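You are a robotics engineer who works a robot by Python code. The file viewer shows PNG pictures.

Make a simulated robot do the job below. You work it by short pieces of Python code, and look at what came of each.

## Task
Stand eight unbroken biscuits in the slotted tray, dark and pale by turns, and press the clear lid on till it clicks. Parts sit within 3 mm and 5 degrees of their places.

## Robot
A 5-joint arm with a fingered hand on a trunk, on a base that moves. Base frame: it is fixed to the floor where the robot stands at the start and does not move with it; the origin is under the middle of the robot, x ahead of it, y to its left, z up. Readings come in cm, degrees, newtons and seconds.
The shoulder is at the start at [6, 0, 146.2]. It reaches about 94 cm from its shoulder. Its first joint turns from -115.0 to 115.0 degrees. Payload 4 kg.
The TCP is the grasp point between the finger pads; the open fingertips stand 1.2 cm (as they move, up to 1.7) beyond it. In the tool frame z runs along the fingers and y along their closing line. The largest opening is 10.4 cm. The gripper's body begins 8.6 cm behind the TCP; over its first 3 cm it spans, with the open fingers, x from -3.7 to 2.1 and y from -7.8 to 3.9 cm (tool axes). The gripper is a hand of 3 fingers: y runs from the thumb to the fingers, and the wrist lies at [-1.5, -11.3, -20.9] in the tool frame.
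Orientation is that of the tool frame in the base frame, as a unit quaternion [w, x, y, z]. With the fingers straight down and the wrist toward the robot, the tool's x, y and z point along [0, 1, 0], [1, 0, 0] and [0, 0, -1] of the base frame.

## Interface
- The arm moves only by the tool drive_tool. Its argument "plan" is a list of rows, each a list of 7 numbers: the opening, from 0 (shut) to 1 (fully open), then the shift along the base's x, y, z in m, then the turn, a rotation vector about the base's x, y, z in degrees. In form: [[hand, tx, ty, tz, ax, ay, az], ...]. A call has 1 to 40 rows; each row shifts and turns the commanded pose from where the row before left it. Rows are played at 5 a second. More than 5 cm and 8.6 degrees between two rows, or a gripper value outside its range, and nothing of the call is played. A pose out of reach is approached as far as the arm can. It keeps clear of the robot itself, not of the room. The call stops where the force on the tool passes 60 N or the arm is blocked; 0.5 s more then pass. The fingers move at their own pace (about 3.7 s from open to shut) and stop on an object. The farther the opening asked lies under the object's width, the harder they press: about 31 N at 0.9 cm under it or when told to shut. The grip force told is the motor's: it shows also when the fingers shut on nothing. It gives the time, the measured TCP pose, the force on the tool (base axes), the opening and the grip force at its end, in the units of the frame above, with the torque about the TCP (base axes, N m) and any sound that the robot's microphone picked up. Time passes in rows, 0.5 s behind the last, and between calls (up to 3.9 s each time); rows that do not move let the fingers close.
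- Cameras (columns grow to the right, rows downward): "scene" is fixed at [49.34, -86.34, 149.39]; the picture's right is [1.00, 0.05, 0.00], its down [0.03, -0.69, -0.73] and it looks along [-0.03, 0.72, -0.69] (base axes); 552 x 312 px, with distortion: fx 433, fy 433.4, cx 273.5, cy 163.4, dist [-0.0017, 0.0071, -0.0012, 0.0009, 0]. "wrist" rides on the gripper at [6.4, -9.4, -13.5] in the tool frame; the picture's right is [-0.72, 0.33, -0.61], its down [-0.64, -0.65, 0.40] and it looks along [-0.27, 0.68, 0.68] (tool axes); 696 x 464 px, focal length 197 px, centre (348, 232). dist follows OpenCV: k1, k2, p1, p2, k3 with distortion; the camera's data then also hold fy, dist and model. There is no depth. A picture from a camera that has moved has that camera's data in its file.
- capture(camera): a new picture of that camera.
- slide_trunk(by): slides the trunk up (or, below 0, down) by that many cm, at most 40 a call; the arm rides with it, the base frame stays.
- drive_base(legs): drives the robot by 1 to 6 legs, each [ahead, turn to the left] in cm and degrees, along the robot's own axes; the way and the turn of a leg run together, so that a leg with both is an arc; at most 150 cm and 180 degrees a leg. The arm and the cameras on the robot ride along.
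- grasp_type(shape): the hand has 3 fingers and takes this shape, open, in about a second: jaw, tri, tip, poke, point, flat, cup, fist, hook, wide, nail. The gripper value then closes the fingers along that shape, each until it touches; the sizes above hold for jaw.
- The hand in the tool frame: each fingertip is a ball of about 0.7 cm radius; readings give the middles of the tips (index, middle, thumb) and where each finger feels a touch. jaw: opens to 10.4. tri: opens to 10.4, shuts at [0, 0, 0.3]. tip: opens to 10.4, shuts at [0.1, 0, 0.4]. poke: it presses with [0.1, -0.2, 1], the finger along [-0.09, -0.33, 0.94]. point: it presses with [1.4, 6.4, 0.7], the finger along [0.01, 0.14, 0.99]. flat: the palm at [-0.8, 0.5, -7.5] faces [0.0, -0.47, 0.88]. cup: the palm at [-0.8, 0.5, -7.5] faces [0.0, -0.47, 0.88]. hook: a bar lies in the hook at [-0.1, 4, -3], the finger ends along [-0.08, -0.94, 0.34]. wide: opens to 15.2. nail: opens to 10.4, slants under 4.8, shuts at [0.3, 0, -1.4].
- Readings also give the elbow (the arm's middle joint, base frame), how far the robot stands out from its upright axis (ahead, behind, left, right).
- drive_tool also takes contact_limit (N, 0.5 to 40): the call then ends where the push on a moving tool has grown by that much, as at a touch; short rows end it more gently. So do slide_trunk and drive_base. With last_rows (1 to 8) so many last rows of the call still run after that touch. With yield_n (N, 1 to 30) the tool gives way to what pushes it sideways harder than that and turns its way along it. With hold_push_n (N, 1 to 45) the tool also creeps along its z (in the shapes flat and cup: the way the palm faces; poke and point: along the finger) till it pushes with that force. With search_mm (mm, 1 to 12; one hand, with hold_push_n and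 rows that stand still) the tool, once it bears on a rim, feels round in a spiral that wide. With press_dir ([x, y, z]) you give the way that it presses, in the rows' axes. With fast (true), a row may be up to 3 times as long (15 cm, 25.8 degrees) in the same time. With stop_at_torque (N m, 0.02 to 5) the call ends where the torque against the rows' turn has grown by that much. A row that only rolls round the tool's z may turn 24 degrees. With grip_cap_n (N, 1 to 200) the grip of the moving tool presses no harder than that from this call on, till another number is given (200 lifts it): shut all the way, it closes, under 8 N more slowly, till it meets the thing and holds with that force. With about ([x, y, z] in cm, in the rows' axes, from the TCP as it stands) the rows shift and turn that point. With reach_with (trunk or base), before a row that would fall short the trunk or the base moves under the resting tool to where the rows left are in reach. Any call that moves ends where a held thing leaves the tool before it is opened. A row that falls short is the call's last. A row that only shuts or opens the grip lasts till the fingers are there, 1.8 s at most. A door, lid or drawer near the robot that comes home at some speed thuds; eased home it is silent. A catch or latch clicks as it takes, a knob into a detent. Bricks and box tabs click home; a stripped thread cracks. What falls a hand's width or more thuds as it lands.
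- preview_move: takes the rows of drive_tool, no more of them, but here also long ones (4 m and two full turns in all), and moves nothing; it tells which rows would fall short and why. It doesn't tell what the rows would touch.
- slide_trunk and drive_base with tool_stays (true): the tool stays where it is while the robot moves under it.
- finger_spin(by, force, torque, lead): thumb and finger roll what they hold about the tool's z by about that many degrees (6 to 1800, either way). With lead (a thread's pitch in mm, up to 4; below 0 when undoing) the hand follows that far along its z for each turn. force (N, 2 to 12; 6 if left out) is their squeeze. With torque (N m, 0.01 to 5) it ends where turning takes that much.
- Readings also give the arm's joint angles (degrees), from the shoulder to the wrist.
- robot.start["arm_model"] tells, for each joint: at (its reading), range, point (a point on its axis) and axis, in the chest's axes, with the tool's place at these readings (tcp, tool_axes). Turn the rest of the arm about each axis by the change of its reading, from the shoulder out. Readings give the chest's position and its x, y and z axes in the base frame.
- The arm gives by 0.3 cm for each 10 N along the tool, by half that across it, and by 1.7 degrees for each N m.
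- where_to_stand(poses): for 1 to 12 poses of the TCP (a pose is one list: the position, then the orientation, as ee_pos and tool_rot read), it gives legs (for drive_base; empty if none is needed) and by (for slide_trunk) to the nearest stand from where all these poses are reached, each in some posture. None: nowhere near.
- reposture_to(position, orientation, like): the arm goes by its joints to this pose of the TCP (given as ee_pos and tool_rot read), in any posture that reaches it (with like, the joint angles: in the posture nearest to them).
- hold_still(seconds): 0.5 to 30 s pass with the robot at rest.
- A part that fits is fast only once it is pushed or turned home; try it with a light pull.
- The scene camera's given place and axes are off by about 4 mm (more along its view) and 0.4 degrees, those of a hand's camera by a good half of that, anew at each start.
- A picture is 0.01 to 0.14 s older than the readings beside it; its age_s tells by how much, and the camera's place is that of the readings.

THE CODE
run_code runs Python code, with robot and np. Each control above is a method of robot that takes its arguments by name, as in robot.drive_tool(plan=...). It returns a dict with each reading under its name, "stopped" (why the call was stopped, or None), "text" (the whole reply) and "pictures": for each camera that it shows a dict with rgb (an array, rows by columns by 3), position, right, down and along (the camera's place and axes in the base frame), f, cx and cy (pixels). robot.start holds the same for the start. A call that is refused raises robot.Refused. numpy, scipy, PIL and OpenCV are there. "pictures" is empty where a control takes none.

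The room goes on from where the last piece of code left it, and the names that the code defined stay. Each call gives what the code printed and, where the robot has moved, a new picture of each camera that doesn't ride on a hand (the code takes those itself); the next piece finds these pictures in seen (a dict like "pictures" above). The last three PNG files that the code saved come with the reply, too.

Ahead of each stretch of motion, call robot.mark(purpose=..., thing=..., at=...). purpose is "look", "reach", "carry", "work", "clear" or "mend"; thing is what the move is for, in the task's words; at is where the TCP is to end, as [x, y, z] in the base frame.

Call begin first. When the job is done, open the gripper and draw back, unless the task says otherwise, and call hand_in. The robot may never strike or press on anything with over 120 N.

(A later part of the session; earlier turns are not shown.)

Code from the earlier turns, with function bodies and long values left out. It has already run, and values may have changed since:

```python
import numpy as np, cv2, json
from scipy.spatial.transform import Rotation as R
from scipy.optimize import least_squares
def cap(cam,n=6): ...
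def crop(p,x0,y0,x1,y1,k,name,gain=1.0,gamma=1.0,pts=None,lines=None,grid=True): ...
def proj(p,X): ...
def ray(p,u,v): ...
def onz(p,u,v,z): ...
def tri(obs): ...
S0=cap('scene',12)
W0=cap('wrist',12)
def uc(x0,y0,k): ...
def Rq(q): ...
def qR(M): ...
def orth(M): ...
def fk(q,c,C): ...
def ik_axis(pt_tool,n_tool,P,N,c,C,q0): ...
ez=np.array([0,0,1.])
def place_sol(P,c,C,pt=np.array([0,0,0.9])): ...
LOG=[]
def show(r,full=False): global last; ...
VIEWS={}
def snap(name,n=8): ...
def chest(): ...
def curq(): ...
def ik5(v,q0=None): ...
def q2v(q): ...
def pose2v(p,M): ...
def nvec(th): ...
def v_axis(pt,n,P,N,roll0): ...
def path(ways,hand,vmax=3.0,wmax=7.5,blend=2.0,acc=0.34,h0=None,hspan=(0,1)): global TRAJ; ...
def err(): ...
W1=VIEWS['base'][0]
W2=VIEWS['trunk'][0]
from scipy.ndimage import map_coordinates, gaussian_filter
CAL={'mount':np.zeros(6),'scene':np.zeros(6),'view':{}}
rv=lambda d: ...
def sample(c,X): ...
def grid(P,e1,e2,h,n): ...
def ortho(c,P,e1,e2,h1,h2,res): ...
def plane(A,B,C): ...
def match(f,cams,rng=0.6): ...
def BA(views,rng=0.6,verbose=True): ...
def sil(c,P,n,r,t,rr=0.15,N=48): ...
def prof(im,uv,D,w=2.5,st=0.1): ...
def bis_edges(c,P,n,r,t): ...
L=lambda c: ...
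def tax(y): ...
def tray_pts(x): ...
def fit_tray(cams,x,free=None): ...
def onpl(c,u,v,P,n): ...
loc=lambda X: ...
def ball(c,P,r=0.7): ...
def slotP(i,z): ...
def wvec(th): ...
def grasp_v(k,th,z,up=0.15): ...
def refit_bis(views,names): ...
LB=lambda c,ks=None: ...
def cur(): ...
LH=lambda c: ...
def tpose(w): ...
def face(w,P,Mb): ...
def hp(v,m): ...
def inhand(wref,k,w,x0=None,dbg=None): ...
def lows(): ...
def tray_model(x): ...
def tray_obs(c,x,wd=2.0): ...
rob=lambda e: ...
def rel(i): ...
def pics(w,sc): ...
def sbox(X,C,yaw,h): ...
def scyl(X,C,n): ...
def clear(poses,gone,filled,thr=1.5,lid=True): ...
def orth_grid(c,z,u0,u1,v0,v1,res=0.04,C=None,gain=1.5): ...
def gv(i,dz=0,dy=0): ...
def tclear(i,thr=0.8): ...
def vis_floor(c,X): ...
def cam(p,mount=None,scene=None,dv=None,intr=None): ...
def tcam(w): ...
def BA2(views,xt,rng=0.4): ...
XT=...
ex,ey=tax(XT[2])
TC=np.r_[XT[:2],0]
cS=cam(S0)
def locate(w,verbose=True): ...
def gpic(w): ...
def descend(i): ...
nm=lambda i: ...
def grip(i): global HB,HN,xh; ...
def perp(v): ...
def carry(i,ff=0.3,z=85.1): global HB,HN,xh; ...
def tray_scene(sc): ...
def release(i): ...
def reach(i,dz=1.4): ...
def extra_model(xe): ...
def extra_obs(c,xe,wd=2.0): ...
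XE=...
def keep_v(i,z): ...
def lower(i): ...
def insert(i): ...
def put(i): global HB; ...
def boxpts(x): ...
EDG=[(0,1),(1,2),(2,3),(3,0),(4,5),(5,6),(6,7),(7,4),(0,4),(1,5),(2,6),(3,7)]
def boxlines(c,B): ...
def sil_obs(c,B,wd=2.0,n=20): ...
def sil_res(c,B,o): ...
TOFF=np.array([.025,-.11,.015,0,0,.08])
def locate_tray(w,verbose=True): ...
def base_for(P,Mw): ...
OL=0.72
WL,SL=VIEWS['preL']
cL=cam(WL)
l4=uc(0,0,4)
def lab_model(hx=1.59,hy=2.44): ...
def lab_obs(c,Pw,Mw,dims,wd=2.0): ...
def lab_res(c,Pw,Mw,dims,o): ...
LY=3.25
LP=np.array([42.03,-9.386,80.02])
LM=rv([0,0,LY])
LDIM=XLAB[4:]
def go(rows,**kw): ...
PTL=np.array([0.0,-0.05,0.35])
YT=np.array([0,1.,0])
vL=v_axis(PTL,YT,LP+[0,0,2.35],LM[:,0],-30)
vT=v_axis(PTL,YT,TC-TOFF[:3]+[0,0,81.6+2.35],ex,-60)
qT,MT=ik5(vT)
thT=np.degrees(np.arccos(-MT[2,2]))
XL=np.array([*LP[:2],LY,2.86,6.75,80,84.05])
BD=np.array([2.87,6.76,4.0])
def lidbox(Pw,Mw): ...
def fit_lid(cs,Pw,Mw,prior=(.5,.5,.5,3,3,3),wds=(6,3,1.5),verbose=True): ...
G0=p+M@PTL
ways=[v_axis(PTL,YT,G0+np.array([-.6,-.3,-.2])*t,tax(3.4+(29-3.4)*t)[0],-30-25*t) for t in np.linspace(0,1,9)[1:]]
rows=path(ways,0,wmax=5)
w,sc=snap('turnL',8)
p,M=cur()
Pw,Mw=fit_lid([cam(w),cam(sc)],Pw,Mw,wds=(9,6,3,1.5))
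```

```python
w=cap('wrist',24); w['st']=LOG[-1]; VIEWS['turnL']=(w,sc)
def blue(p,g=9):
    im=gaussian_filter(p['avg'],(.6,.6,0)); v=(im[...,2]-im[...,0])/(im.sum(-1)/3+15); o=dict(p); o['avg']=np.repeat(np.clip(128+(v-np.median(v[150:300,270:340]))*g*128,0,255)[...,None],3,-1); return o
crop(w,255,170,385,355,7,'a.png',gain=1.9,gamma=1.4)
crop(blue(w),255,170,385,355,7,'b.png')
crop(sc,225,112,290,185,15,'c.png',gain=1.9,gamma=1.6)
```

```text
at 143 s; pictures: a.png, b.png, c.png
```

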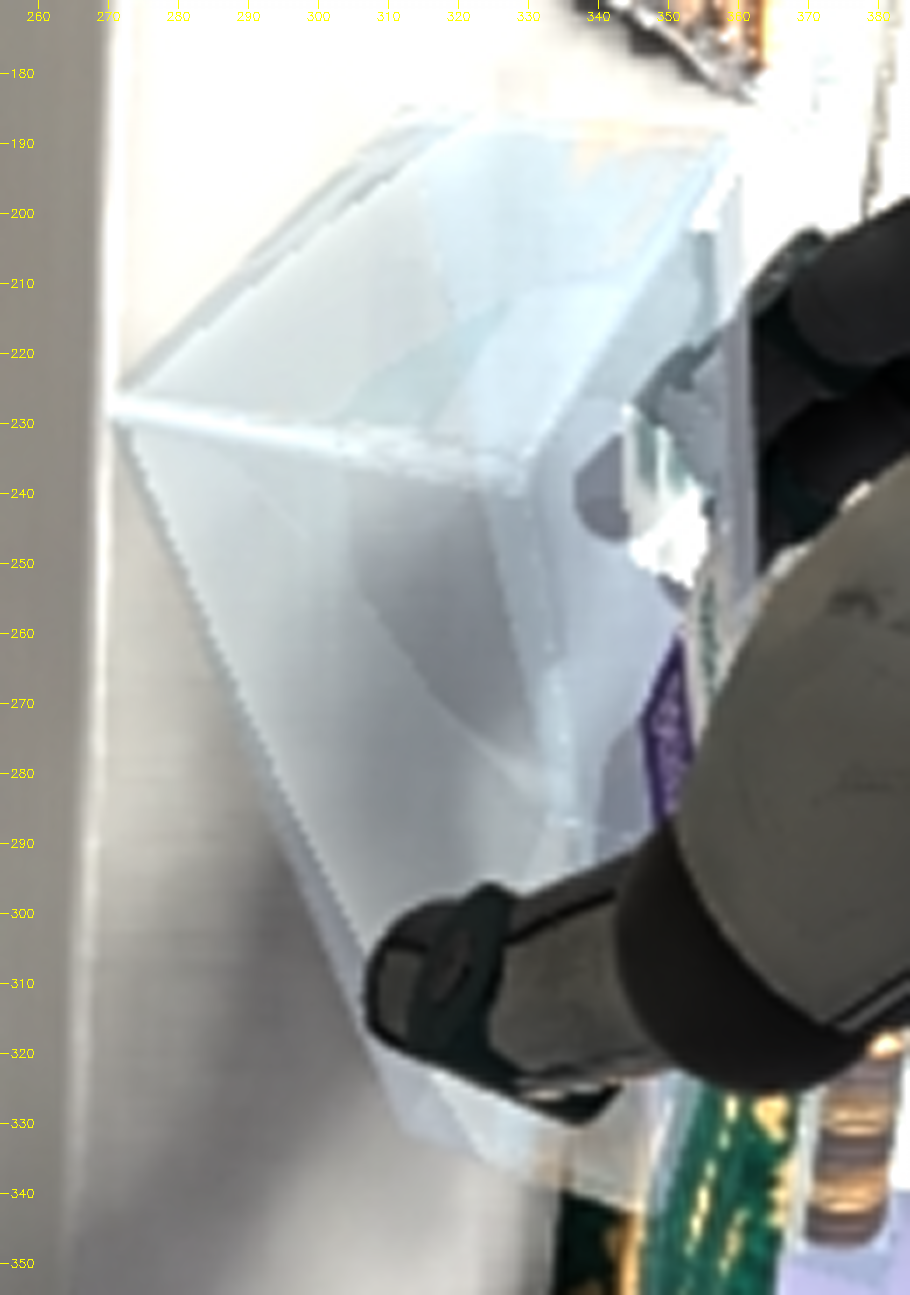

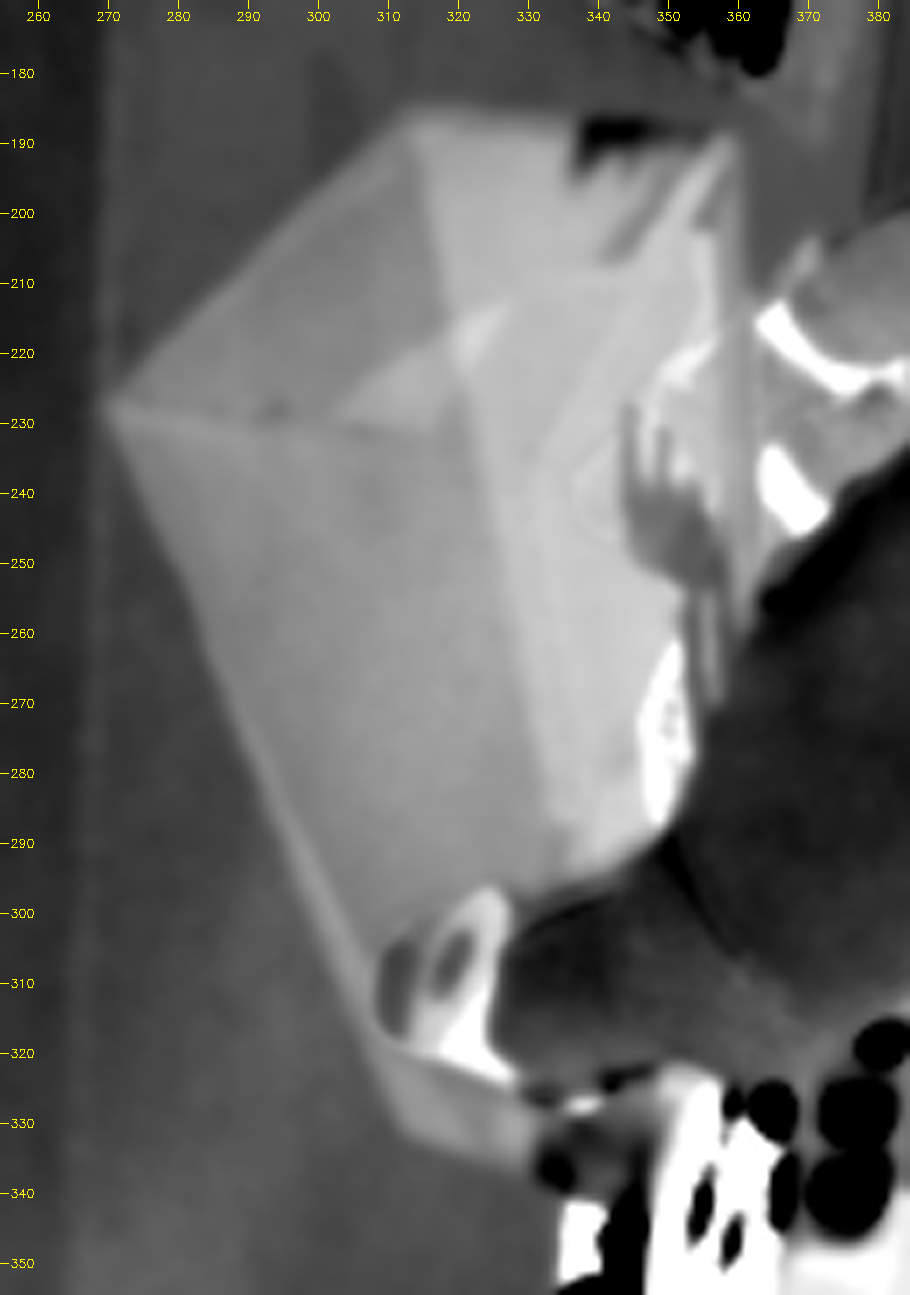

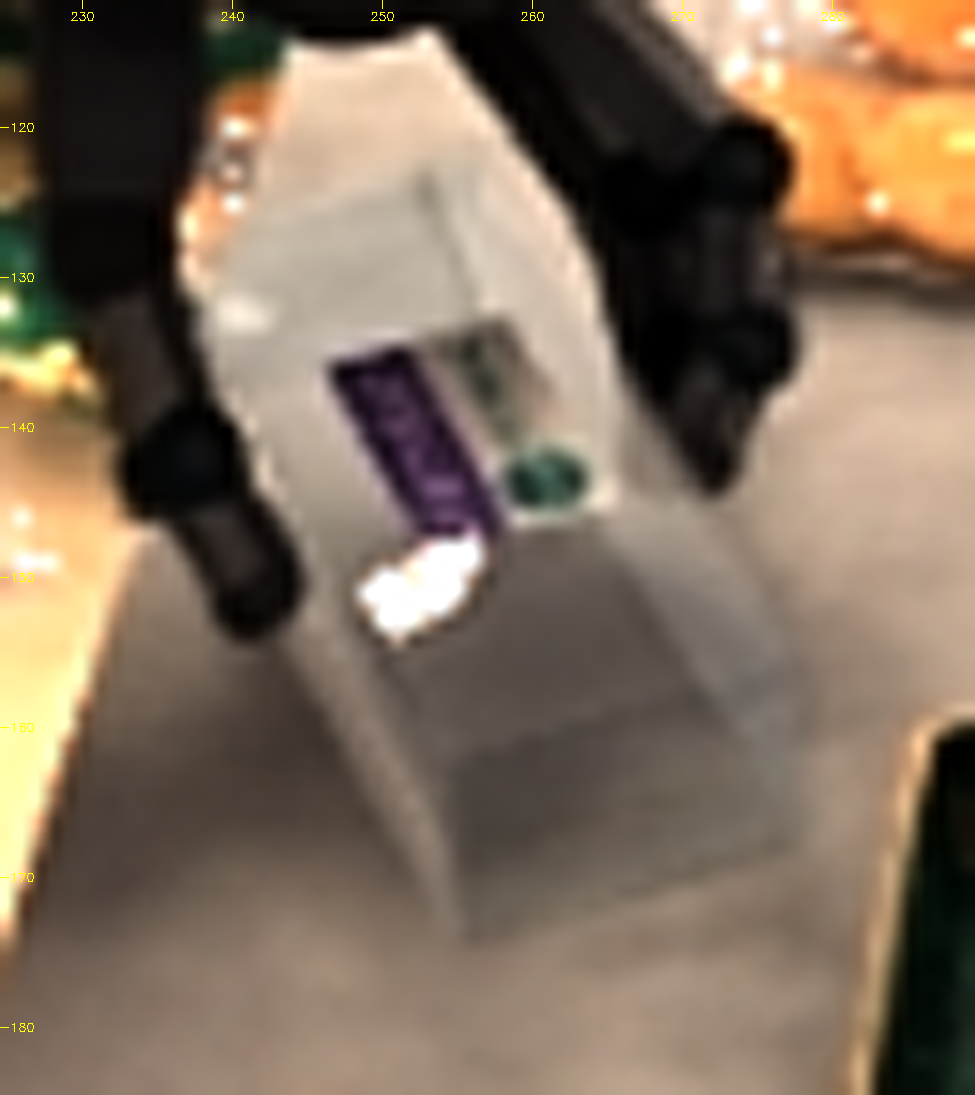

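```python
def sil_obs(c,B,wd=2.0,n=20):
    im=gaussian_filter(c['avg'],(.7,.7,0)); bl=(im[...,2]-im[...,0])/(im.sum(-1)/3+15); lum=im.mean(-1); out=[]
    for i,j in EDG:
        nrm=np.cross(B[j]-B[i],c['position']-B[i]); nrm/=np.linalg.norm(nrm); s_=(B-B[i])@nrm
        if s_.min()<-1e-6 and s_.max()>1e-6: continue
        if s_.sum()>0: nrm=-nrm
        t=np.linspace(.08,.92,n); X=B[i]+(B[j]-B[i])*t[:,None]; uv=proj(c,X); ok=(uv>8).all(1)&(uv[:,0]<im.shape[1]-8)&(uv[:,1]<im.shape[0]-8)&((X-c['position'])@c['along']>2)
        if ok.sum()<5: continue
        t=t[ok];X=X[ok]; uv=uv[ok]; d=uv[-1]-uv[0]; D=np.array([-d[1],d[0]])/np.linalg.norm(d); D*=np.sign((proj(c,X[0]+nrm*.1)[0]-uv[0])@D)
        tt=np.arange(-wd-2,wd+2.01,.05); Q=uv[:,None]+D*tt[None,:,None]; V=map_coordinates(bl,[Q[...,1],Q[...,0]],order=3); Lm=map_coordinates(lum,[Q[...,1],Q[...,0]],order=1)
        G=-np.gradient(V,axis=1)/.05; k=G[:,40:-40].argmax(1)+40
        for m in range(len(t)):
            a_,b_=k[m]-39,k[m]+39; st=V[m,a_]-V[m,b_]
            if 41<k[m]<len(tt)-42 and .025<st<.2 and Lm[m,a_:b_].min()>45 and Lm[m,a_:b_].min()>.6*Lm[m,a_:b_].max(): out.append((i,j,t[m],*D,uv[m]@D+tt[k[m]]))
    return np.array(out).reshape(-1,6)
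KV=[(cam(p),np.array([42.53,-14.84,80.]),2.35) for p in(W0,W1,W2,S0)]+[(cam(p),np.array([42.0,-9.36,80.]),3.28) for p in(WL,SL,*VIEWS['preL2'])]
x=np.r_[BD,42.53,-14.84,2.35,42.0,-9.36,3.28,80.0]
bx=lambda x,k:boxpts([*(x[3:6] if k<4 else x[6:9]),x[0],x[1],x[9],x[9]+x[2]])
for wd in(3,2):
    E=[sil_obs(c,bx(x,k),wd) for k,(c,_,_) in enumerate(KV)]
    r=least_squares(lambda x:np.concatenate([sil_res(KV[k][0],bx(x,k),o) for k,o in enumerate(E) if len(o)]),x,loss='cauchy',f_scale=.3); x=r.x
    print(x,[(len(o),round(float(np.median(abs(sil_res(KV[k][0],bx(x,k),o)))),2)) for k,o in enumerate(E) if len(o)])
BD=x[:3]; ZT=x[9]
def fit_lid(cs,Pw,Mw,prior=(.5,.5,.5,3,3,3),wds=(4,2,1.5),verbose=True):
    x=np.zeros(6); pose=lambda x:(Pw+x[:3],Mw@rv(x[3:]))
    for wd in wds:
        E=[(c,sil_obs(c,lidbox(*pose(x)),wd if 'dist' not in c else min(wd,2))) for c in cs]; k=max(1,wd/2)
        res=lambda x:np.r_[np.concatenate([rob(sil_res(c,lidbox(*pose(x)),o2)/.4/k) for c,o2 in E if len(o2)]),x/np.array(prior)]
        r=least_squares(res,x); x=r.x
    P,M=pose(x); sd=np.sqrt(np.diag(np.linalg.inv(r.jac.T@r.jac)))
    if verbose: print('lid',P,'yaw %.2f tilt long %.2f tilt across %.2f'%(np.degrees(np.arctan2(-M[0,1],M[1,1])),np.degrees(M[2,1]),np.degrees(M[2,0])),'sd',sd,[len(o2) for c,o2 in E],'res %.2f'%(.4*np.median(abs(r.fun))))
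    return P,M
u7=uc(255,170,7); u15=uc(225,112,15)
ob=[(w,3,u7(100,405)),(w,2,u7(405,105)),(w,6,u7(740,120)),(w,0,u7(402,1133)),(sc,0,u15(462,945)),(sc,1,u15(805,845)),(sc,4,u15(452,762))]
r=least_squares(lambda x:np.concatenate([proj(cam(p),lidbox(x[:3],rv(x[3:]))[i])[0]-u for p,i,u in ob]),[41.4,-9.7,80,0,0,29]); print(r.x,r.fun.round(1))
Pw,Mw=fit_lid([cam(w),cam(sc)],r.x[:3],rv(r.x[3:])); fit_lid([cam(w)],Pw,Mw)
p,M=cur(); HLP=M.T@(Pw-p); HLM=M.T@Mw; print('pinch in lid',Mw.T@(p+M@PTL-Pw)); qL=curq()
print(base_for(TC-TOFF[:3]+[0,0,81.6],rv([0,0,XT[2]-.05])))
crop(blue(w),255,170,385,355,6,'b.png',lines=boxlines(cam(w),lidbox(Pw,Mw)))
crop(sc,225,112,290,185,12,'c.png',gain=1.9,gamma=1.6,lines=boxlines(cS,lidbox(Pw,Mw)))
```

```text
[  2.876   6.755   3.966  42.521 -14.853   2.446  42.054  -9.381   3.449  80.003] [(83, 0.34), (84, 0.33), (78, 0.26), (109, 0.42), (67, 0.25), (53, 0.4), (79, 0.19), (108, 0.46)]
[  2.885   6.761   3.918  42.52  -14.857   2.447  42.061  -9.383   3.597  80.037] [(77, 0.3), (74, 0.23), (76, 0.26), (106, 0.4), (65, 0.25), (53, 0.37), (75, 0.2), (114, 0.46)]
[41.405 -9.746 80.     0.121  0.787 25.846] [ 0.1 -0.   0.  -1.  -0.3  0.8  0.3  0.1 -0.3  0.2  0.1  0.1 -0.  -0.1]
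lid [41.452 -9.809 80.044] yaw 25.35 tilt long -0.53 tilt across 0.56 sd [0.02  0.01  0.013 0.155 0.293 0.134] [64, 67] res 0.41
lid [41.547 -9.808 79.908] yaw 25.22 tilt long 0.32 tilt across 0.21 sd [0.027 0.011 0.019 0.151 0.284 0.13 ] [64] res 0.13
pinch in lid [0.122 0.058 2.109]
(array([ 45.352,  87.757, 117.933, -80.571, -58.589,  -4.311]), np.float64(1.6297507905003443e-09))
at 143 s; pictures: b.png, c.png
```

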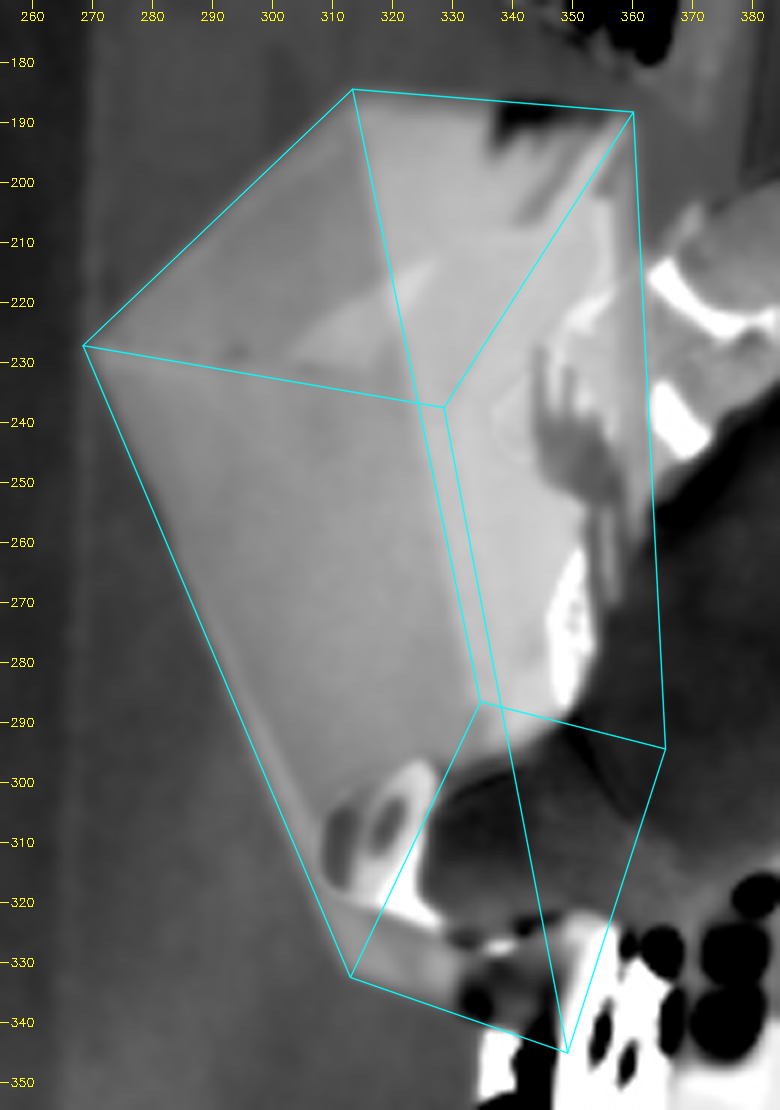

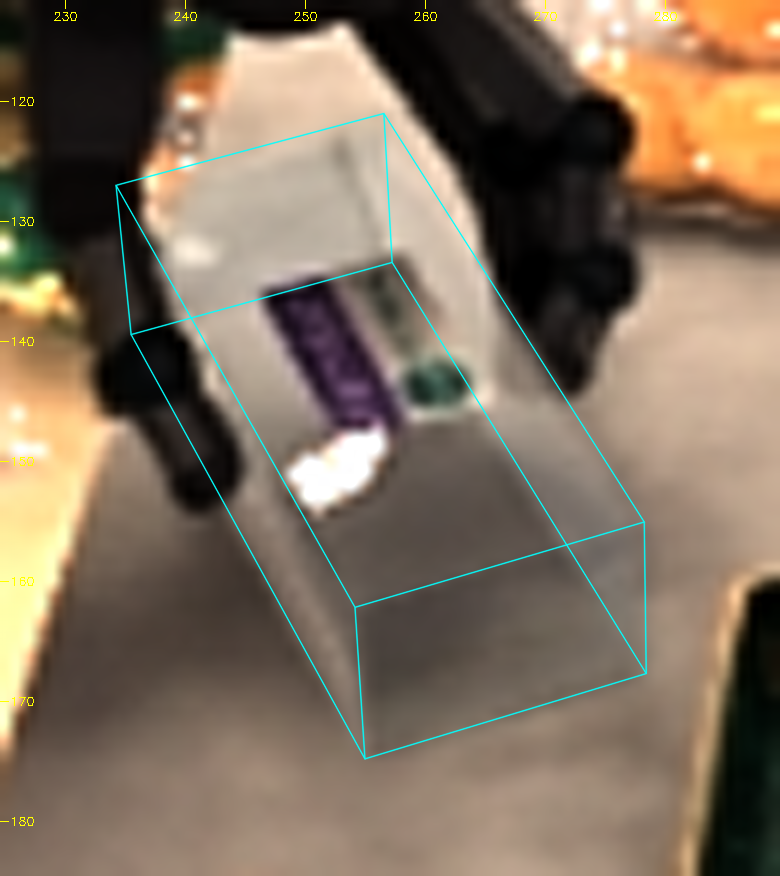

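```python
robot.mark(purpose='carry',thing='clear lid',at=[40.7,-31.1,84.0])
v0=pose2v(*cur())
go([[0,0,0,0,0,0,0]]+path([v0+[0,0,2.0,0,0]],0,vmax=1.0),grip_cap_n=10); err()
w,sc=snap('liftL',16); locate(w); p,M=cur()
print('predicted',p+M@HLP); Pw,Mw=fit_lid([cam(w),cam(sc)],p+M@HLP,M@HLM,wds=(7,4,2,1.5)); P2,M2=fit_lid([cam(w)],Pw,Mw)
crop(blue(w),235,160,385,365,5,'b.png',lines=boxlines(cam(w),lidbox(Pw,Mw)))
crop(sc,225,105,290,185,12,'c.png',gain=1.9,gamma=1.6,lines=boxlines(cS,lidbox(Pw,Mw)))
```

```text
{'stopped': None, 'time': 144.6, 'ee_pos': [41.61, -9.42, 84.36], 'tool_rot': [0.324, 0.469, 0.799, -0.189], 'force': [-0.3, -0.4, -0.4], 'opening': 5.37, 'finger_force': 9.9, 'fingertips': [[0.62, 3.39, 0.38], [-1.08, 3.31, 0.35], [0.04, -3.54, 0.3]]} [('touch', [[0.58, 2.93, 0.37], [-1.17, 2.78, 0.41], [0.01, -3.13, 0.29]])]
  off [ 0.173  0.039 -0.046] [-0.195 -0.039  0.384] trunk [-87.7, 11.3] tilt [0.0, -0.0164, 0.9999]
locate 6 [-0.077 -0.018 -0.022  0.011  0.    -0.026] res 0.06
predicted [41.553 -9.795 81.977]
lid [41.58  -9.878 81.906] yaw 26.23 tilt long -3.20 tilt across 0.67 sd [0.019 0.01  0.012 0.15  0.302 0.129] [53, 63] res 0.23
lid [ 42.187 -10.252  81.342] yaw 24.75 tilt long -4.64 tilt across -1.44 sd [0.033 0.019 0.027 0.201 0.365 0.163] [61] res 0.20
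at 145 s; pictures: scene, b.png, c.png
```

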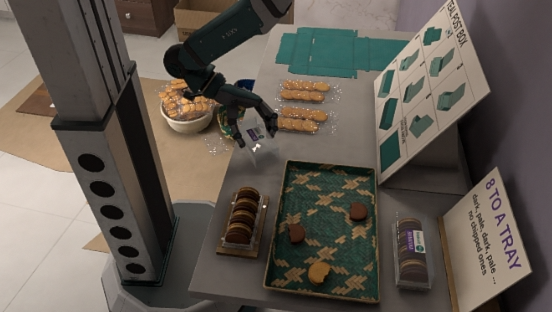

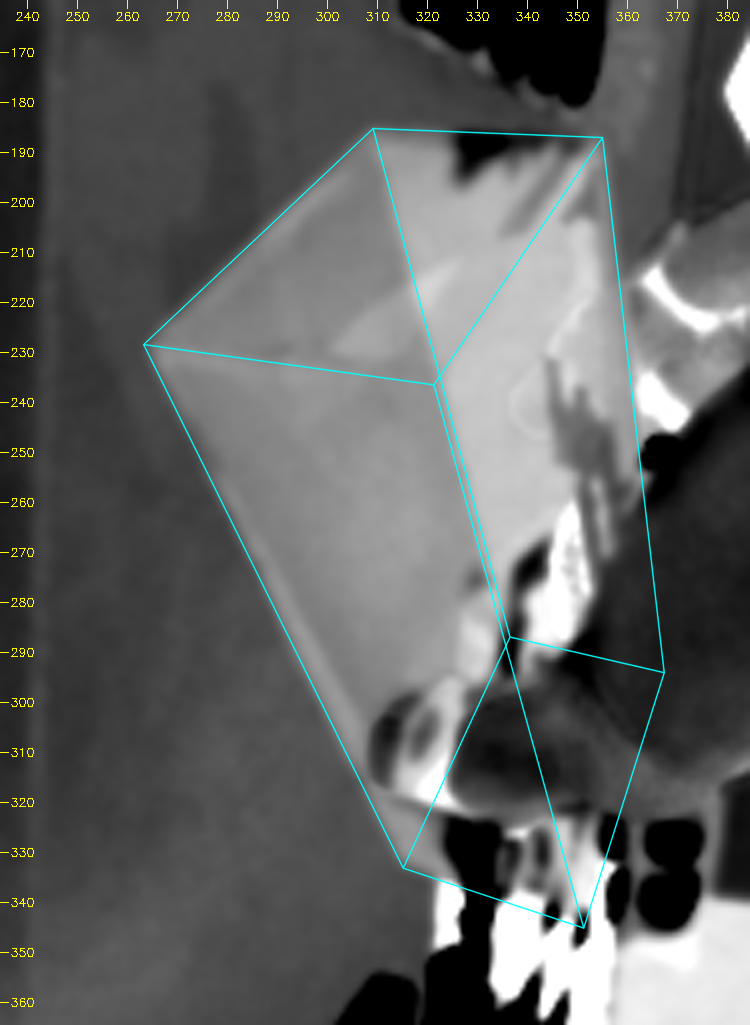

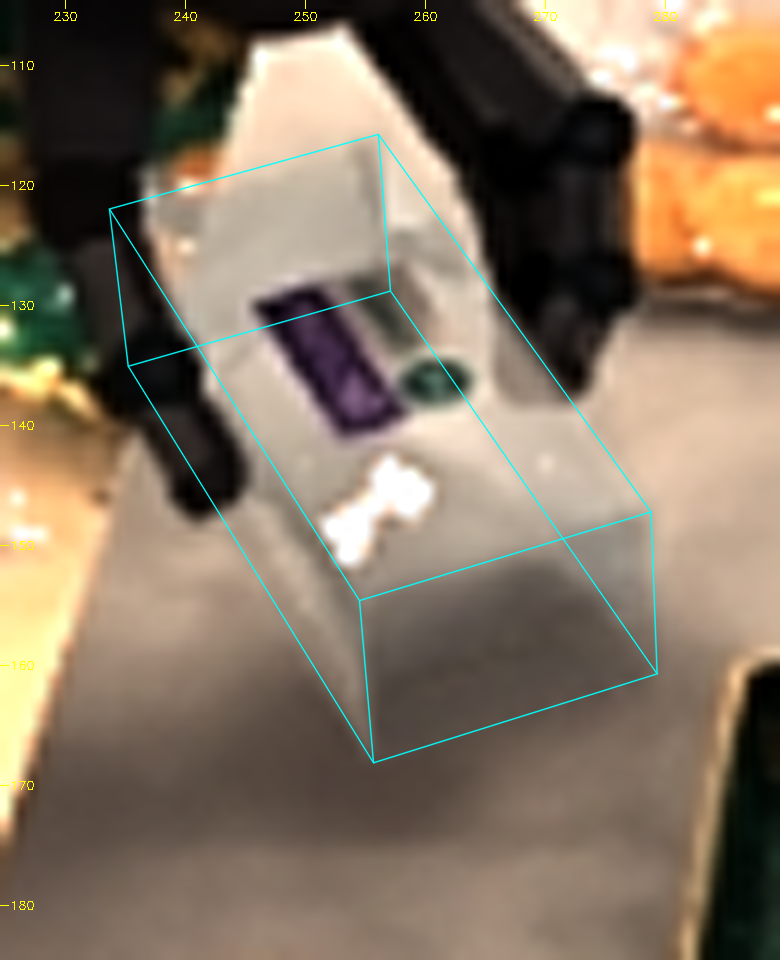

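```python
print(LM.T@(onz(cL,*l4(792,463),84.08)-LP),LM.T@(onz(cL,*l4(1018,762),84.08)-LP))
XP=-0.15; ZL=84.075-ZT
def pur_model():
    t=np.linspace(-.85,.85,12); s_=np.linspace(-1.3,-.4,5); o=np.ones
    P=np.r_[np.c_[XP*o(12),2.382*t],np.c_[-1.553*o(12),2.382*t],np.c_[s_,2.382*o(5)],np.c_[s_,-2.382*o(5)]]
    return np.c_[P,ZL*o(34)],np.array([[1,0,0]]*12+[[-1,0,0]]*12+[[0,1,0]]*5+[[0,-1,0]]*5)
def pur_obs(c,Pw,Mw,wd):
    P,N=pur_model(); X=Pw+P@Mw.T; T=np.cross(N,ez)@Mw.T; uv=proj(c,X); d=proj(c,X+T*.1)-uv; d/=np.linalg.norm(d,axis=1,keepdims=True); D=np.c_[-d[:,1],d[:,0]]
    D*=np.sign(((proj(c,X+N@Mw.T*.1)-uv)*D).sum(1))[:,None]
    tt,V=prof(gaussian_filter(c['avg'],(.4,.4,0)),uv,D,wd+2,.05); G=np.gradient(V[...,1],axis=1)/.05
    a_=np.where(abs(tt)<wd)[0]; j=a_[G[:,a_].argmax(1)]; n=np.arange(len(P)); inn=V[n,j-20]
    ok=(j>a_[0])&(j<a_[-1])&(G[n,j]>12)&(inn[:,2]>1.15*inn[:,1]); I=np.where(ok)[0]; return P[I],D[I],(uv[I]*D[I]).sum(1)+tt[j[I]]
def fit_lid(cs,Pw,Mw,prior=(.3,.3,.3,2,2,2),wds=(4,2,1.5),verbose=True):
    x=np.zeros(6); pose=lambda x:(Pw+x[:3],Mw@rv(x[3:]))
    for wd in wds:
        E=[(c,sil_obs(c,lidbox(*pose(x)),wd if 'dist' not in c else min(wd,2)),pur_obs(c,*pose(x),min(wd,2.5))) for c in cs]; k=max(1,wd/2)
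        def res(x,raw=False):
            P,M=pose(x); o=[]
            for c,o2,(Q,D,O) in E:
                o.append(sil_res(c,lidbox(P,M),o2)/(.6 if 'dist' in c else .4) if len(o2) else np.zeros(0)); o.append(((proj(c,P+Q@M.T)*D).sum(1)-O)/.25 if len(Q) else np.zeros(0))
            return o if raw else np.r_[rob(np.concatenate(o)/k),x/np.array(prior)]
        r=least_squares(res,x); x=r.x
    P,M=pose(x); sd=np.sqrt(np.diag(np.linalg.inv(r.jac.T@r.jac)))
    if verbose: print('lid',P,'yaw %.2f tilt long %.2f across %.2f'%(np.degrees(np.arctan2(-M[0,1],M[1,1])),np.degrees(M[2,1]),np.degrees(M[2,0])),'d',x,[(len(e),round(float(np.median(abs(e))),1)) for e in res(x,True) if len(e)])
    return P,M
print('known poses'); LP[2]=ZT
for k in('preL','preL2','gripL'): fit_lid([cam(v) for v in VIEWS[k]],LP,LM)
fit_lid([cam(v) for v in VIEWS['turnL']],np.array([41.45,-9.8,ZT]),rv([0,0,25.4]))
print('now'); Pw,Mw=fit_lid([cam(w),cam(sc)],Pw,Mw)
p,M=cur(); HLP=M.T@(Pw-p); HLM=M.T@Mw; print('touches in lid',[Mw.T@(p+M@np.array(t)-Pw) for t in LOG[-1]['touch']]); qL=curq()
TW=TC-TOFF[:3]; MTW=rv([0,0,XT[2]-.05])
xb_,e=base_for(TW+[0,0,82],MTW); print(xb_,e)
```

```text
[-0.188  2.375  4.06 ] [-0.24  -2.372  4.06 ]
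known poses
lid [42.051 -9.374 80.039] yaw 3.57 tilt long 0.07 across 0.37 d [ 0.021  0.012  0.002  0.066 -0.368  0.318] [(60, 0.7), (34, 0.8), (54, 0.7), (27, 0.3)]
lid [42.047 -9.385 79.985] yaw 3.00 tilt long -0.08 across 0.00 d [ 0.017  0.001 -0.053 -0.085 -0.004 -0.252] [(74, 0.6), (34, 0.7), (109, 0.8), (25, 0.6)]
lid [41.99  -9.383 79.964] yaw 2.65 tilt long -0.03 across 0.04 d [-0.04   0.003 -0.074 -0.032 -0.045 -0.598] [(78, 0.7), (20, 0.9), (95, 0.4), (28, 0.4)]
lid [41.519 -9.808 79.954] yaw 25.21 tilt long -0.10 across 0.51 d [ 0.069 -0.008 -0.083 -0.098 -0.506 -0.192] [(64, 0.6), (15, 0.6), (70, 1.1), (32, 0.4)]
now
lid [41.62  -9.884 81.867] yaw 26.17 tilt long -3.21 across 0.57 d [ 0.039 -0.007 -0.039 -0.002  0.105 -0.069] [(53, 0.5), (17, 0.6), (61, 0.6), (32, 0.6)]
touches in lid [array([3.056, 0.65 , 1.816]), array([ 2.983, -0.705,  2.931]), array([-2.973, -0.047,  2.28 ])]
[ 44.351  85.243 118.37  -76.876 -56.235  -5.491] 2.8825885601329435e-09
at 145 s; pictures: none, as the robot has not moved
```

```python
XP=-0.2
r=show(robot.drive_base(legs=[[float(round(xb_[5],1)),0]])); print(r['chest position'],r['chest axes']); NB=len(LOG)-1
def chest():
    L=LOG[NB:]; c=np.mean([l['chest position'] for l in L[-6:]],0); c[2]=146.5-(97.5+LOG[-1]['trunk travel left (down, up)'][0])
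    return c,orth(np.array(LOG[-1]['chest axes']).T)
def lid_v(P,wl=(8,25,60),verbose=True):
    c,C=chest(); wl=np.array(wl)
    def f(q):
        p,M=fk(q,c,C); return np.r_[30*(p+M@HLP-P),wl*R.from_matrix(MTW.T@M@HLM).as_rotvec()]
    r=least_squares(f,curq())
    if verbose: print('  left over (long, across, yaw)',np.degrees(r.fun[3:]/wl))
    return q2v(r.x)
va=lid_v(TW+[0,0,85.8]); v0=pose2v(*cur())
rows=path([v0+(va-v0)*.12*np.array([1,1,0,1,1])+[0,0,6.3,0,0],va+[0,0,2.4,0,0],va],0,vmax=2.2,acc=.25,blend=2.5)
print(np.array([lidbox(v[:3]+M_@HLP,M_@HLM).min(0) for v,M_,q in TRAJ]))
go(rows); err()
w,sc=snap('aboveL',16); locate(w); p,M=cur()
print('predicted',p+M@HLP,'target',TW); Pw,Mw=fit_lid([cam(w),cam(sc)],p+M@HLP,M@HLM,wds=(2,1.5))
crop(w,210,160,400,375,5,'b.png',gain=1.4,lines=boxlines(cam(w),lidbox(p+M@HLP,M@HLM)))
crop(sc,200,145,290,265,9,'c.png',gain=1.7,lines=boxlines(cS,lidbox(p+M@HLP,M@HLM)))
```

```text
{'stopped': None, 'time': 146.1, 'ee_pos': [36.16, -9.47, 84.42], 'tool_rot': [0.324, 0.47, 0.799, -0.19], 'force': [0.1, -0.1, 0.0], 'opening': 5.37, 'finger_force': 10.1, 'fingertips': [[0.62, 3.39, 0.38], [-1.08, 3.31, 0.35], [0.04, -3.54, 0.3]]} [('touch', [[0.61, 2.86, 0.4], [-1.08, 2.78, 0.37], [-0.08, -3.15, 0.27]])]
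[7.49, -2.16, 136.71] [[1.0, -0.0002, -0.0005], [0.0002, 0.9999, 0.0161], [0.0005, -0.0161, 0.9999]]
  left over (long, across, yaw) [-0.102  0.009 -0.003]
[[ 30.642 -17.457  82.028]
 [ 30.798 -17.86   83.009]
 [ 31.032 -18.461  84.481]
 [ 31.379 -19.345  86.399]
 [ 32.011 -20.925  87.685]
 [ 32.809 -22.9    87.936]
 [ 33.601 -24.871  87.969]
 [ 34.376 -26.824  88.001]
 [ 35.13  -28.765  88.032]
 [ 35.865 -30.699  88.063]
 [ 36.539 -32.647  88.093]
 [ 36.709 -34.801  88.124]
 [ 36.905 -36.933  88.077]
 [ 37.037 -38.257  87.343]
 [ 37.044 -38.34   86.301]
 [ 37.043 -38.34   85.773]]
{'stopped': None, 'time': 149.5, 'ee_pos': [40.39, -30.41, 88.43], 'tool_rot': [0.242, 0.676, 0.648, -0.254], 'force': [0.4, -0.7, -0.2], 'opening': 5.37, 'finger_force': 10.0, 'fingertips': [[0.62, 3.39, 0.38], [-1.08, 3.31, 0.35], [0.04, -3.54, 0.3]]} [('touch', [[0.6, 2.9, 0.43], [-1.2, 2.8, 0.41], [-0.02, -3.1, 0.31]])]
  off [-0.375  0.626  0.155] [-0.144 -0.183  0.266] trunk [-87.7, 11.3] tilt [-0.0002, -0.0162, 0.9999]
locate 42 [-0.068  0.031 -0.13  -0.006 -0.011 -0.07 ] res 0.08
predicted [ 40.158 -30.674  85.811] target [ 40.591 -31.325  -0.015]
lid [ 40.176 -30.692  85.79 ] yaw -4.96 tilt long -0.30 across -0.12 d [ 0.018 -0.018 -0.021 -0.063  0.312  0.597] [(26, 0.4), (17, 0.4), (50, 0.8), (34, 0.3)]
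at 150 s; pictures: scene, b.png, c.png
```

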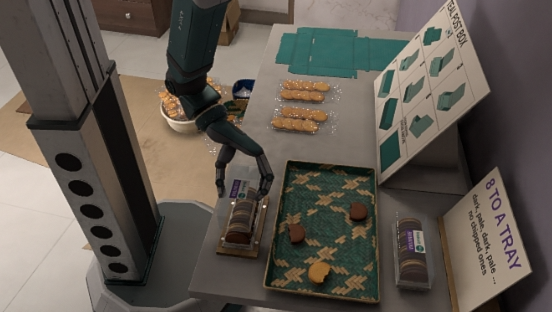

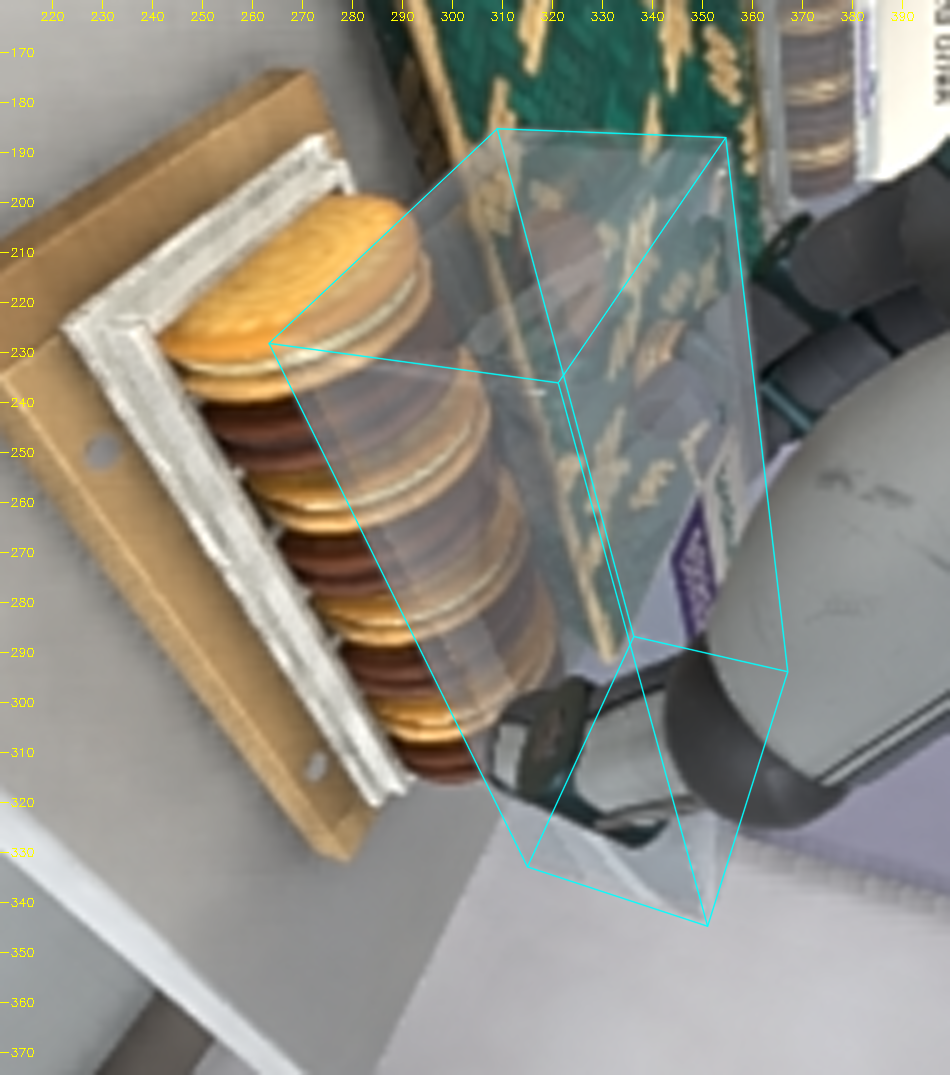

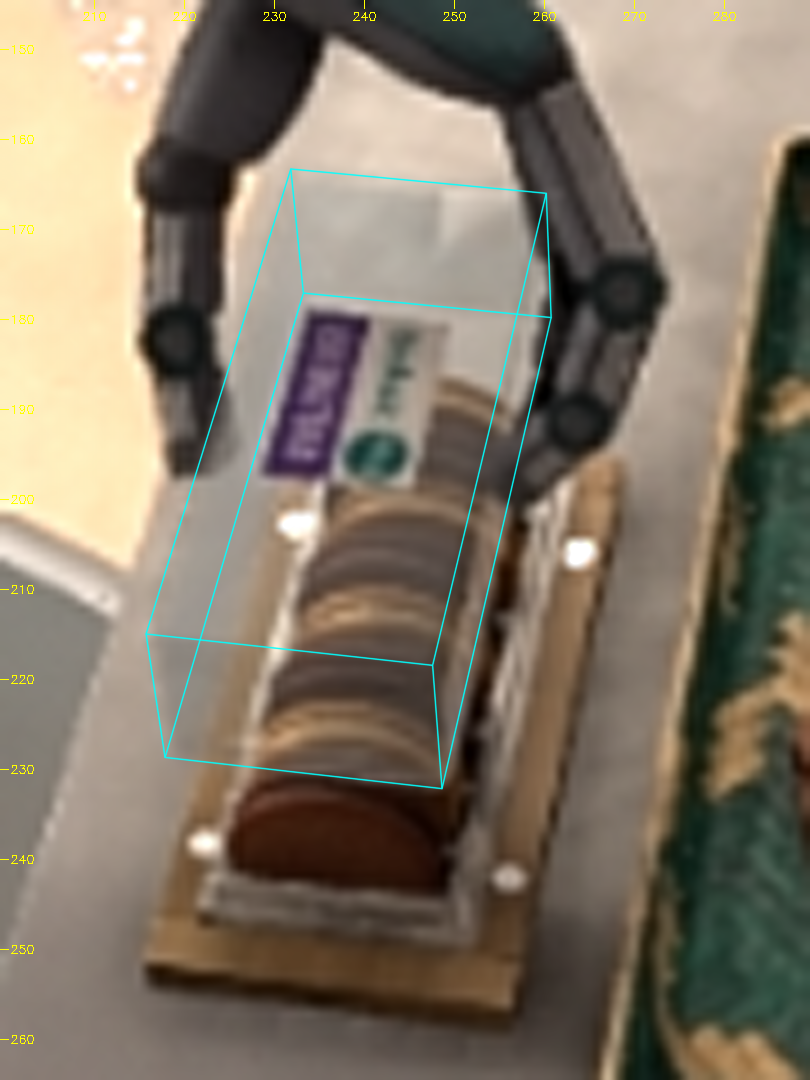

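```python
def flange_fit(w,verbose=True):
    """tray's shift and turn in the world from its flange, the view being located by the room"""
    c=cam(w); PE=extra_model(XE)[0]; c2=cam(w,dv=CAL['view'][w['st']['time']]+TOFF); I,D,O=extra_obs(c2,XE,2.5); k=I>=24; I,D,O=I[k],D[k],O[k]
    r=least_squares(lambda x:np.r_[rob(((proj(c,TC+x[:3]+(PE[I]-TC)@rv([0,0,x[3]]).T)*D).sum(1)-O)/.3),x[2]/.02,x[3]/.2],np.r_[-TOFF[:3],0])
    if verbose: print('tray shift',r.x,len(I),np.median(abs(r.fun))*.3)
    return r.x
for k in('preL','preL2','aboveL'): flange_fit(VIEWS[k][0])
p,M=cur(); H2P=M.T@(Pw-p); H2M=M.T@Mw; HLP=(HLP+H2P)/2; HLM=orth(HLM+H2M)
def lid_rel():
    p,M=cur(); o=MTW.T@(p+M@HLP-TW); a_=np.degrees(R.from_matrix(MTW.T@M@HLM).as_rotvec()); print('lid rel tray',o,'angles',a_); return o
def lpics(w,sc,lines=True):
    p,M=cur(); B=lidbox(p+M@HLP,M@HLM)
    crop(w,235,170,375,360,6,'b.png',gain=1.3,lines=boxlines(cam(w),B) if lines else None); crop(sc,205,165,280,262,11,'c.png',gain=1.7,lines=boxlines(cS,B) if lines else None)
lid_rel()
go(path([lid_v(TW+[0,0,85.25])],0,vmax=.5,acc=1)); err()
w,sc=snap('L1',8); locate(w); flange_fit(w); o=lid_rel()
if np.hypot(o[0],o[1])<.3:
    go(path([lid_v(TW+[0,0,85.0]),lid_v(TW+[0,0,82.6])],0,vmax=.5,acc=.5,blend=.2),contact_limit=3); err()
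    w,sc=snap('L2',16); locate(w); flange_fit(w); o=lid_rel(); p,M=cur(); fit_lid([cam(w),cam(sc)],p+M@HLP,M@HLM,wds=(2,1.5))
lpics(w,sc)
```

```text
tray shift [-0.001  0.091 -0.     0.032] 26 0.06476344025176729
tray shift [-0.037 -0.184  0.     0.084] 30 0.09852964049170056
tray shift [0.007 0.084 0.    0.057] 38 0.037349639243127876
lid rel tray [-0.486  0.596 85.815] angles [-0.265 -0.043  0.49 ]
  left over (long, across, yaw) [ 0.135 -0.011  0.003]
{'stopped': None, 'time': 150.2, 'ee_pos': [40.64, -30.93, 87.66], 'tool_rot': [0.235, 0.681, 0.647, -0.25], 'force': [-1.5, 0.1, -0.1], 'opening': 5.37, 'finger_force': 10.2, 'fingertips': [[0.62, 3.39, 0.38], [-1.08, 3.31, 0.35], [0.04, -3.54, 0.3]]} [('touch', [[0.66, 2.9, 0.47], [-1.08, 2.77, 0.42], [-0.13, -3.05, 0.31]])]
  off [-0.109  0.109 -0.077] [0.554 0.053 0.016] trunk [-87.7, 11.3] tilt [-0.0002, -0.0161, 0.9999]
locate 40 [ 0.059 -0.04  -0.026 -0.065  0.038 -0.074] res 0.11
tray shift [-0.003  0.092 -0.     0.023] 38 0.045780004839255165
lid rel tray [-0.063  0.085 85.144] angles [ 0.613  0.127 -0.055]
  left over (long, across, yaw) [ 0.138 -0.012  0.003]
  left over (long, across, yaw) [ 0.087 -0.007  0.002]
{'stopped': None, 'time': 152.0, 'ee_pos': [40.66, -31.04, 85.14], 'tool_rot': [0.24, 0.679, 0.645, -0.254], 'force': [0.0, 0.3, -0.5], 'opening': 5.37, 'finger_force': 10.3, 'fingertips': [[0.62, 3.39, 0.38], [-1.08, 3.31, 0.35], [0.04, -3.54, 0.3]]} [('touch', [[0.57, 2.88, 0.39], [-1.09, 2.76, 0.38], [0.01, -3.1, 0.32]])]
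  off [-0.089 -0.003  0.053] [-0.196 -0.011  0.045] trunk [-87.7, 11.3] tilt [-0.0003, -0.0161, 0.9999]
locate 32 [ 0.002 -0.009 -0.032 -0.05   0.022  0.035] res 0.07
tray shift [-0.061  0.097 -0.    -0.113] 35 0.05187023235877208
lid rel tray [-0.084 -0.032 82.622] angles [-0.16  -0.021  0.082]
lid [ 40.561 -31.355  82.582] yaw -5.73 tilt long -0.26 across -0.02 d [ 0.056 -0.007 -0.026 -0.102  0.036 -0.066] [(32, 0.4), (16, 0.6), (42, 0.5), (34, 0.4)]
at 152 s; pictures: scene, b.png, c.png
```

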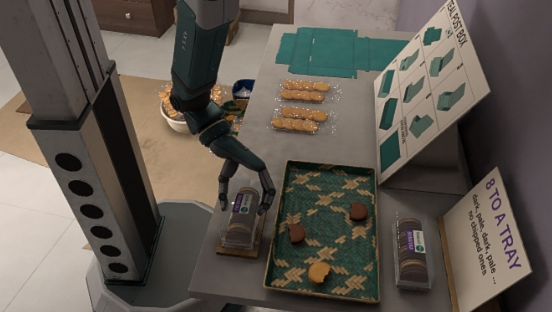

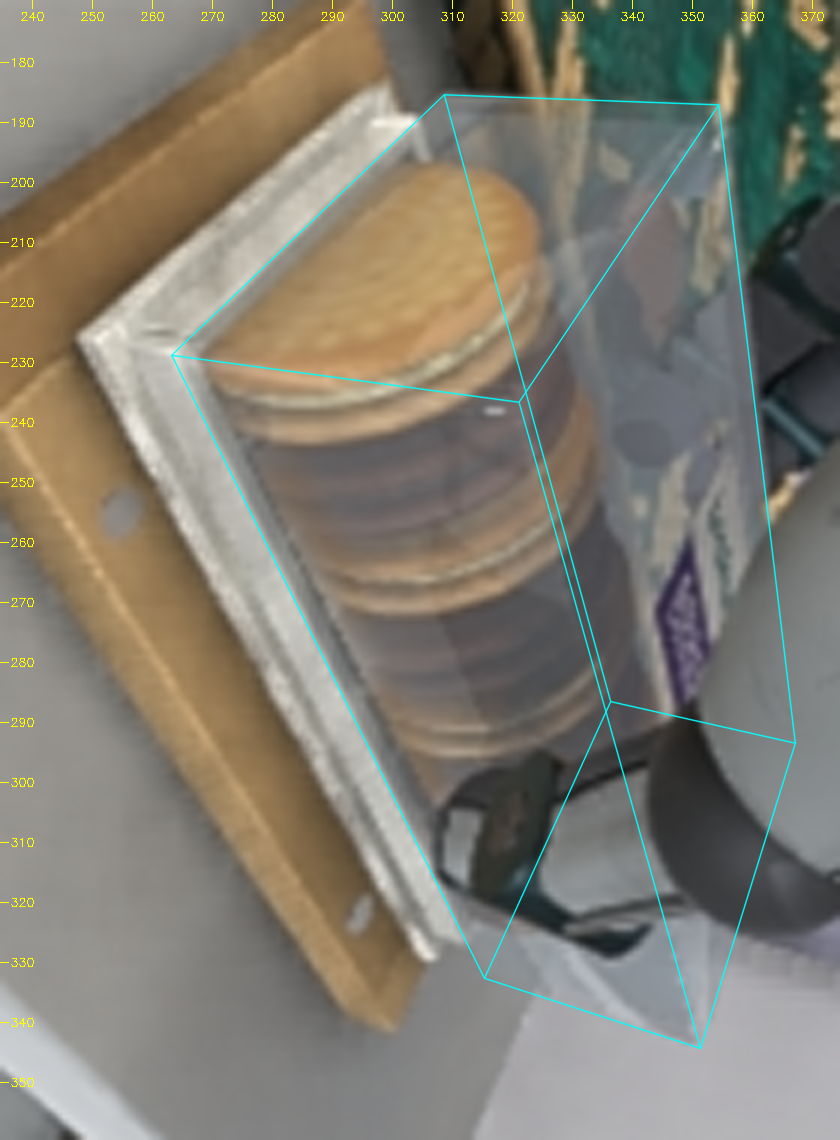

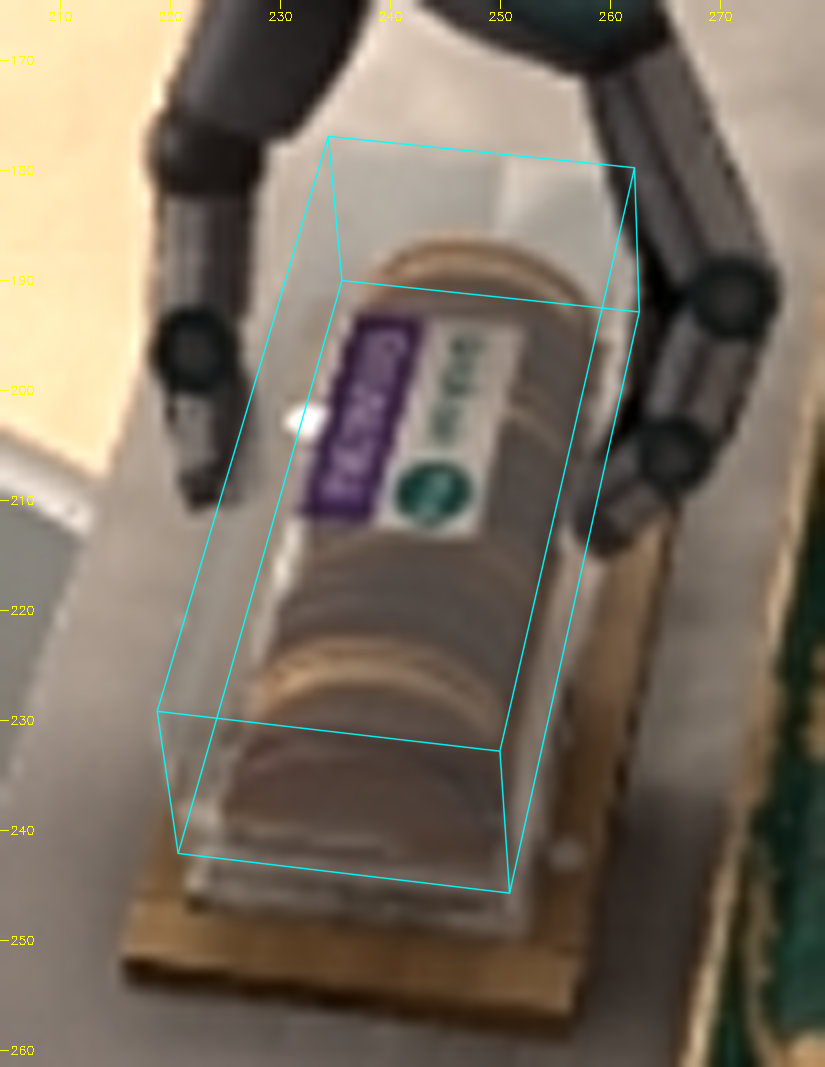

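```python
v0=pose2v(*cur())
r=go(path([v0+[.04,.02,-.15,0,0],v0+[.04,.02,-1.15,0,0]],0,vmax=.17,acc=1,blend=.05),contact_limit=4); print(r['text'])
w,sc=snap('L3',12); locate(w); flange_fit(w); o=lid_rel(); p,M=cur(); fit_lid([cam(w),cam(sc)],p+M@HLP,M@HLM,wds=(3,2,1.5)); lpics(w,sc,False)
```

```text
{'stopped': "stopped in row 7: the force on the tool changed by as much as was asked; the commanded pose now lies on the row's line, as far along as the tool got", 'time': 154.3, 'ee_pos': [40.92, -31.14, 84.28], 'tool_rot': [0.241, 0.679, 0.645, -0.254], 'force': [-0.5, 0.6, -0.1], 'opening': 5.37, 'finger_force': 10.0, 'fingertips': [[0.62, 3.39, 0.38], [-1.24, 3.26, 0.4], [0.04, -3.54, 0.3]]} [('touch', [[0.54, 2.95, 0.46], [-1.05, 2.76, 0.52], [0.03, -3.13, 0.29]])]
time: 154.3
ee_pos: [40.92, -31.14, 84.28]
tool_rot: [0.241, 0.679, 0.645, -0.254]
force: [-0.5, 0.6, -0.1]
moment: [0.01, 0.02, 0.03]
opening: 5.37
finger_force: 10.0
shape: jaw
fingertips: [[0.62, 3.39, 0.38], [-1.24, 3.26, 0.4], [0.04, -3.54, 0.3]]
touch: [[0.54, 2.95, 0.46], [-1.05, 2.76, 0.52], [0.03, -3.13, 0.29]]
joint angles: [44.4, 85.8, 0.0, 117.7, 0.0, -77.0, -56.2]
elbow: [37.83, -23.95, 134.99]
joints allow a turn about the tool's z of: [0.0, 0.0]
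trunk travel left (down, up): [-87.7, 11.3]
robot x, y, heading: [7.2, -0.32, -0.3]
stands out: [40.1, 28.6, 32.6, 34.0]
chest position: [7.41, -2.12, 136.5]
chest axes: [[1.0, 0.0001, 0.0003], [-0.0001, 0.9999, 0.016], [-0.0003, -0.016, 0.9999]]
stopped in row 7: the force on the tool changed by as much as was asked; the commanded pose now lies on the row's line, as far along as the tool got
locate 27 [-0.111  0.051 -0.069  0.017  0.053  0.039] res 0.09
tray shift [-0.021  0.105  0.    -0.115] 31 0.08416830904453483
lid rel tray [ 0.067 -0.057 81.725] angles [-0.166 -0.064  0.115]
lid [ 40.668 -31.396  81.732] yaw -5.52 tilt long -0.32 across 0.13 d [ 0.016 -0.009  0.022 -0.159 -0.066  0.108] [(60, 0.3), (15, 0.3), (28, 0.3), (34, 0.4)]
at 154 s; pictures: scene, b.png, c.png
```

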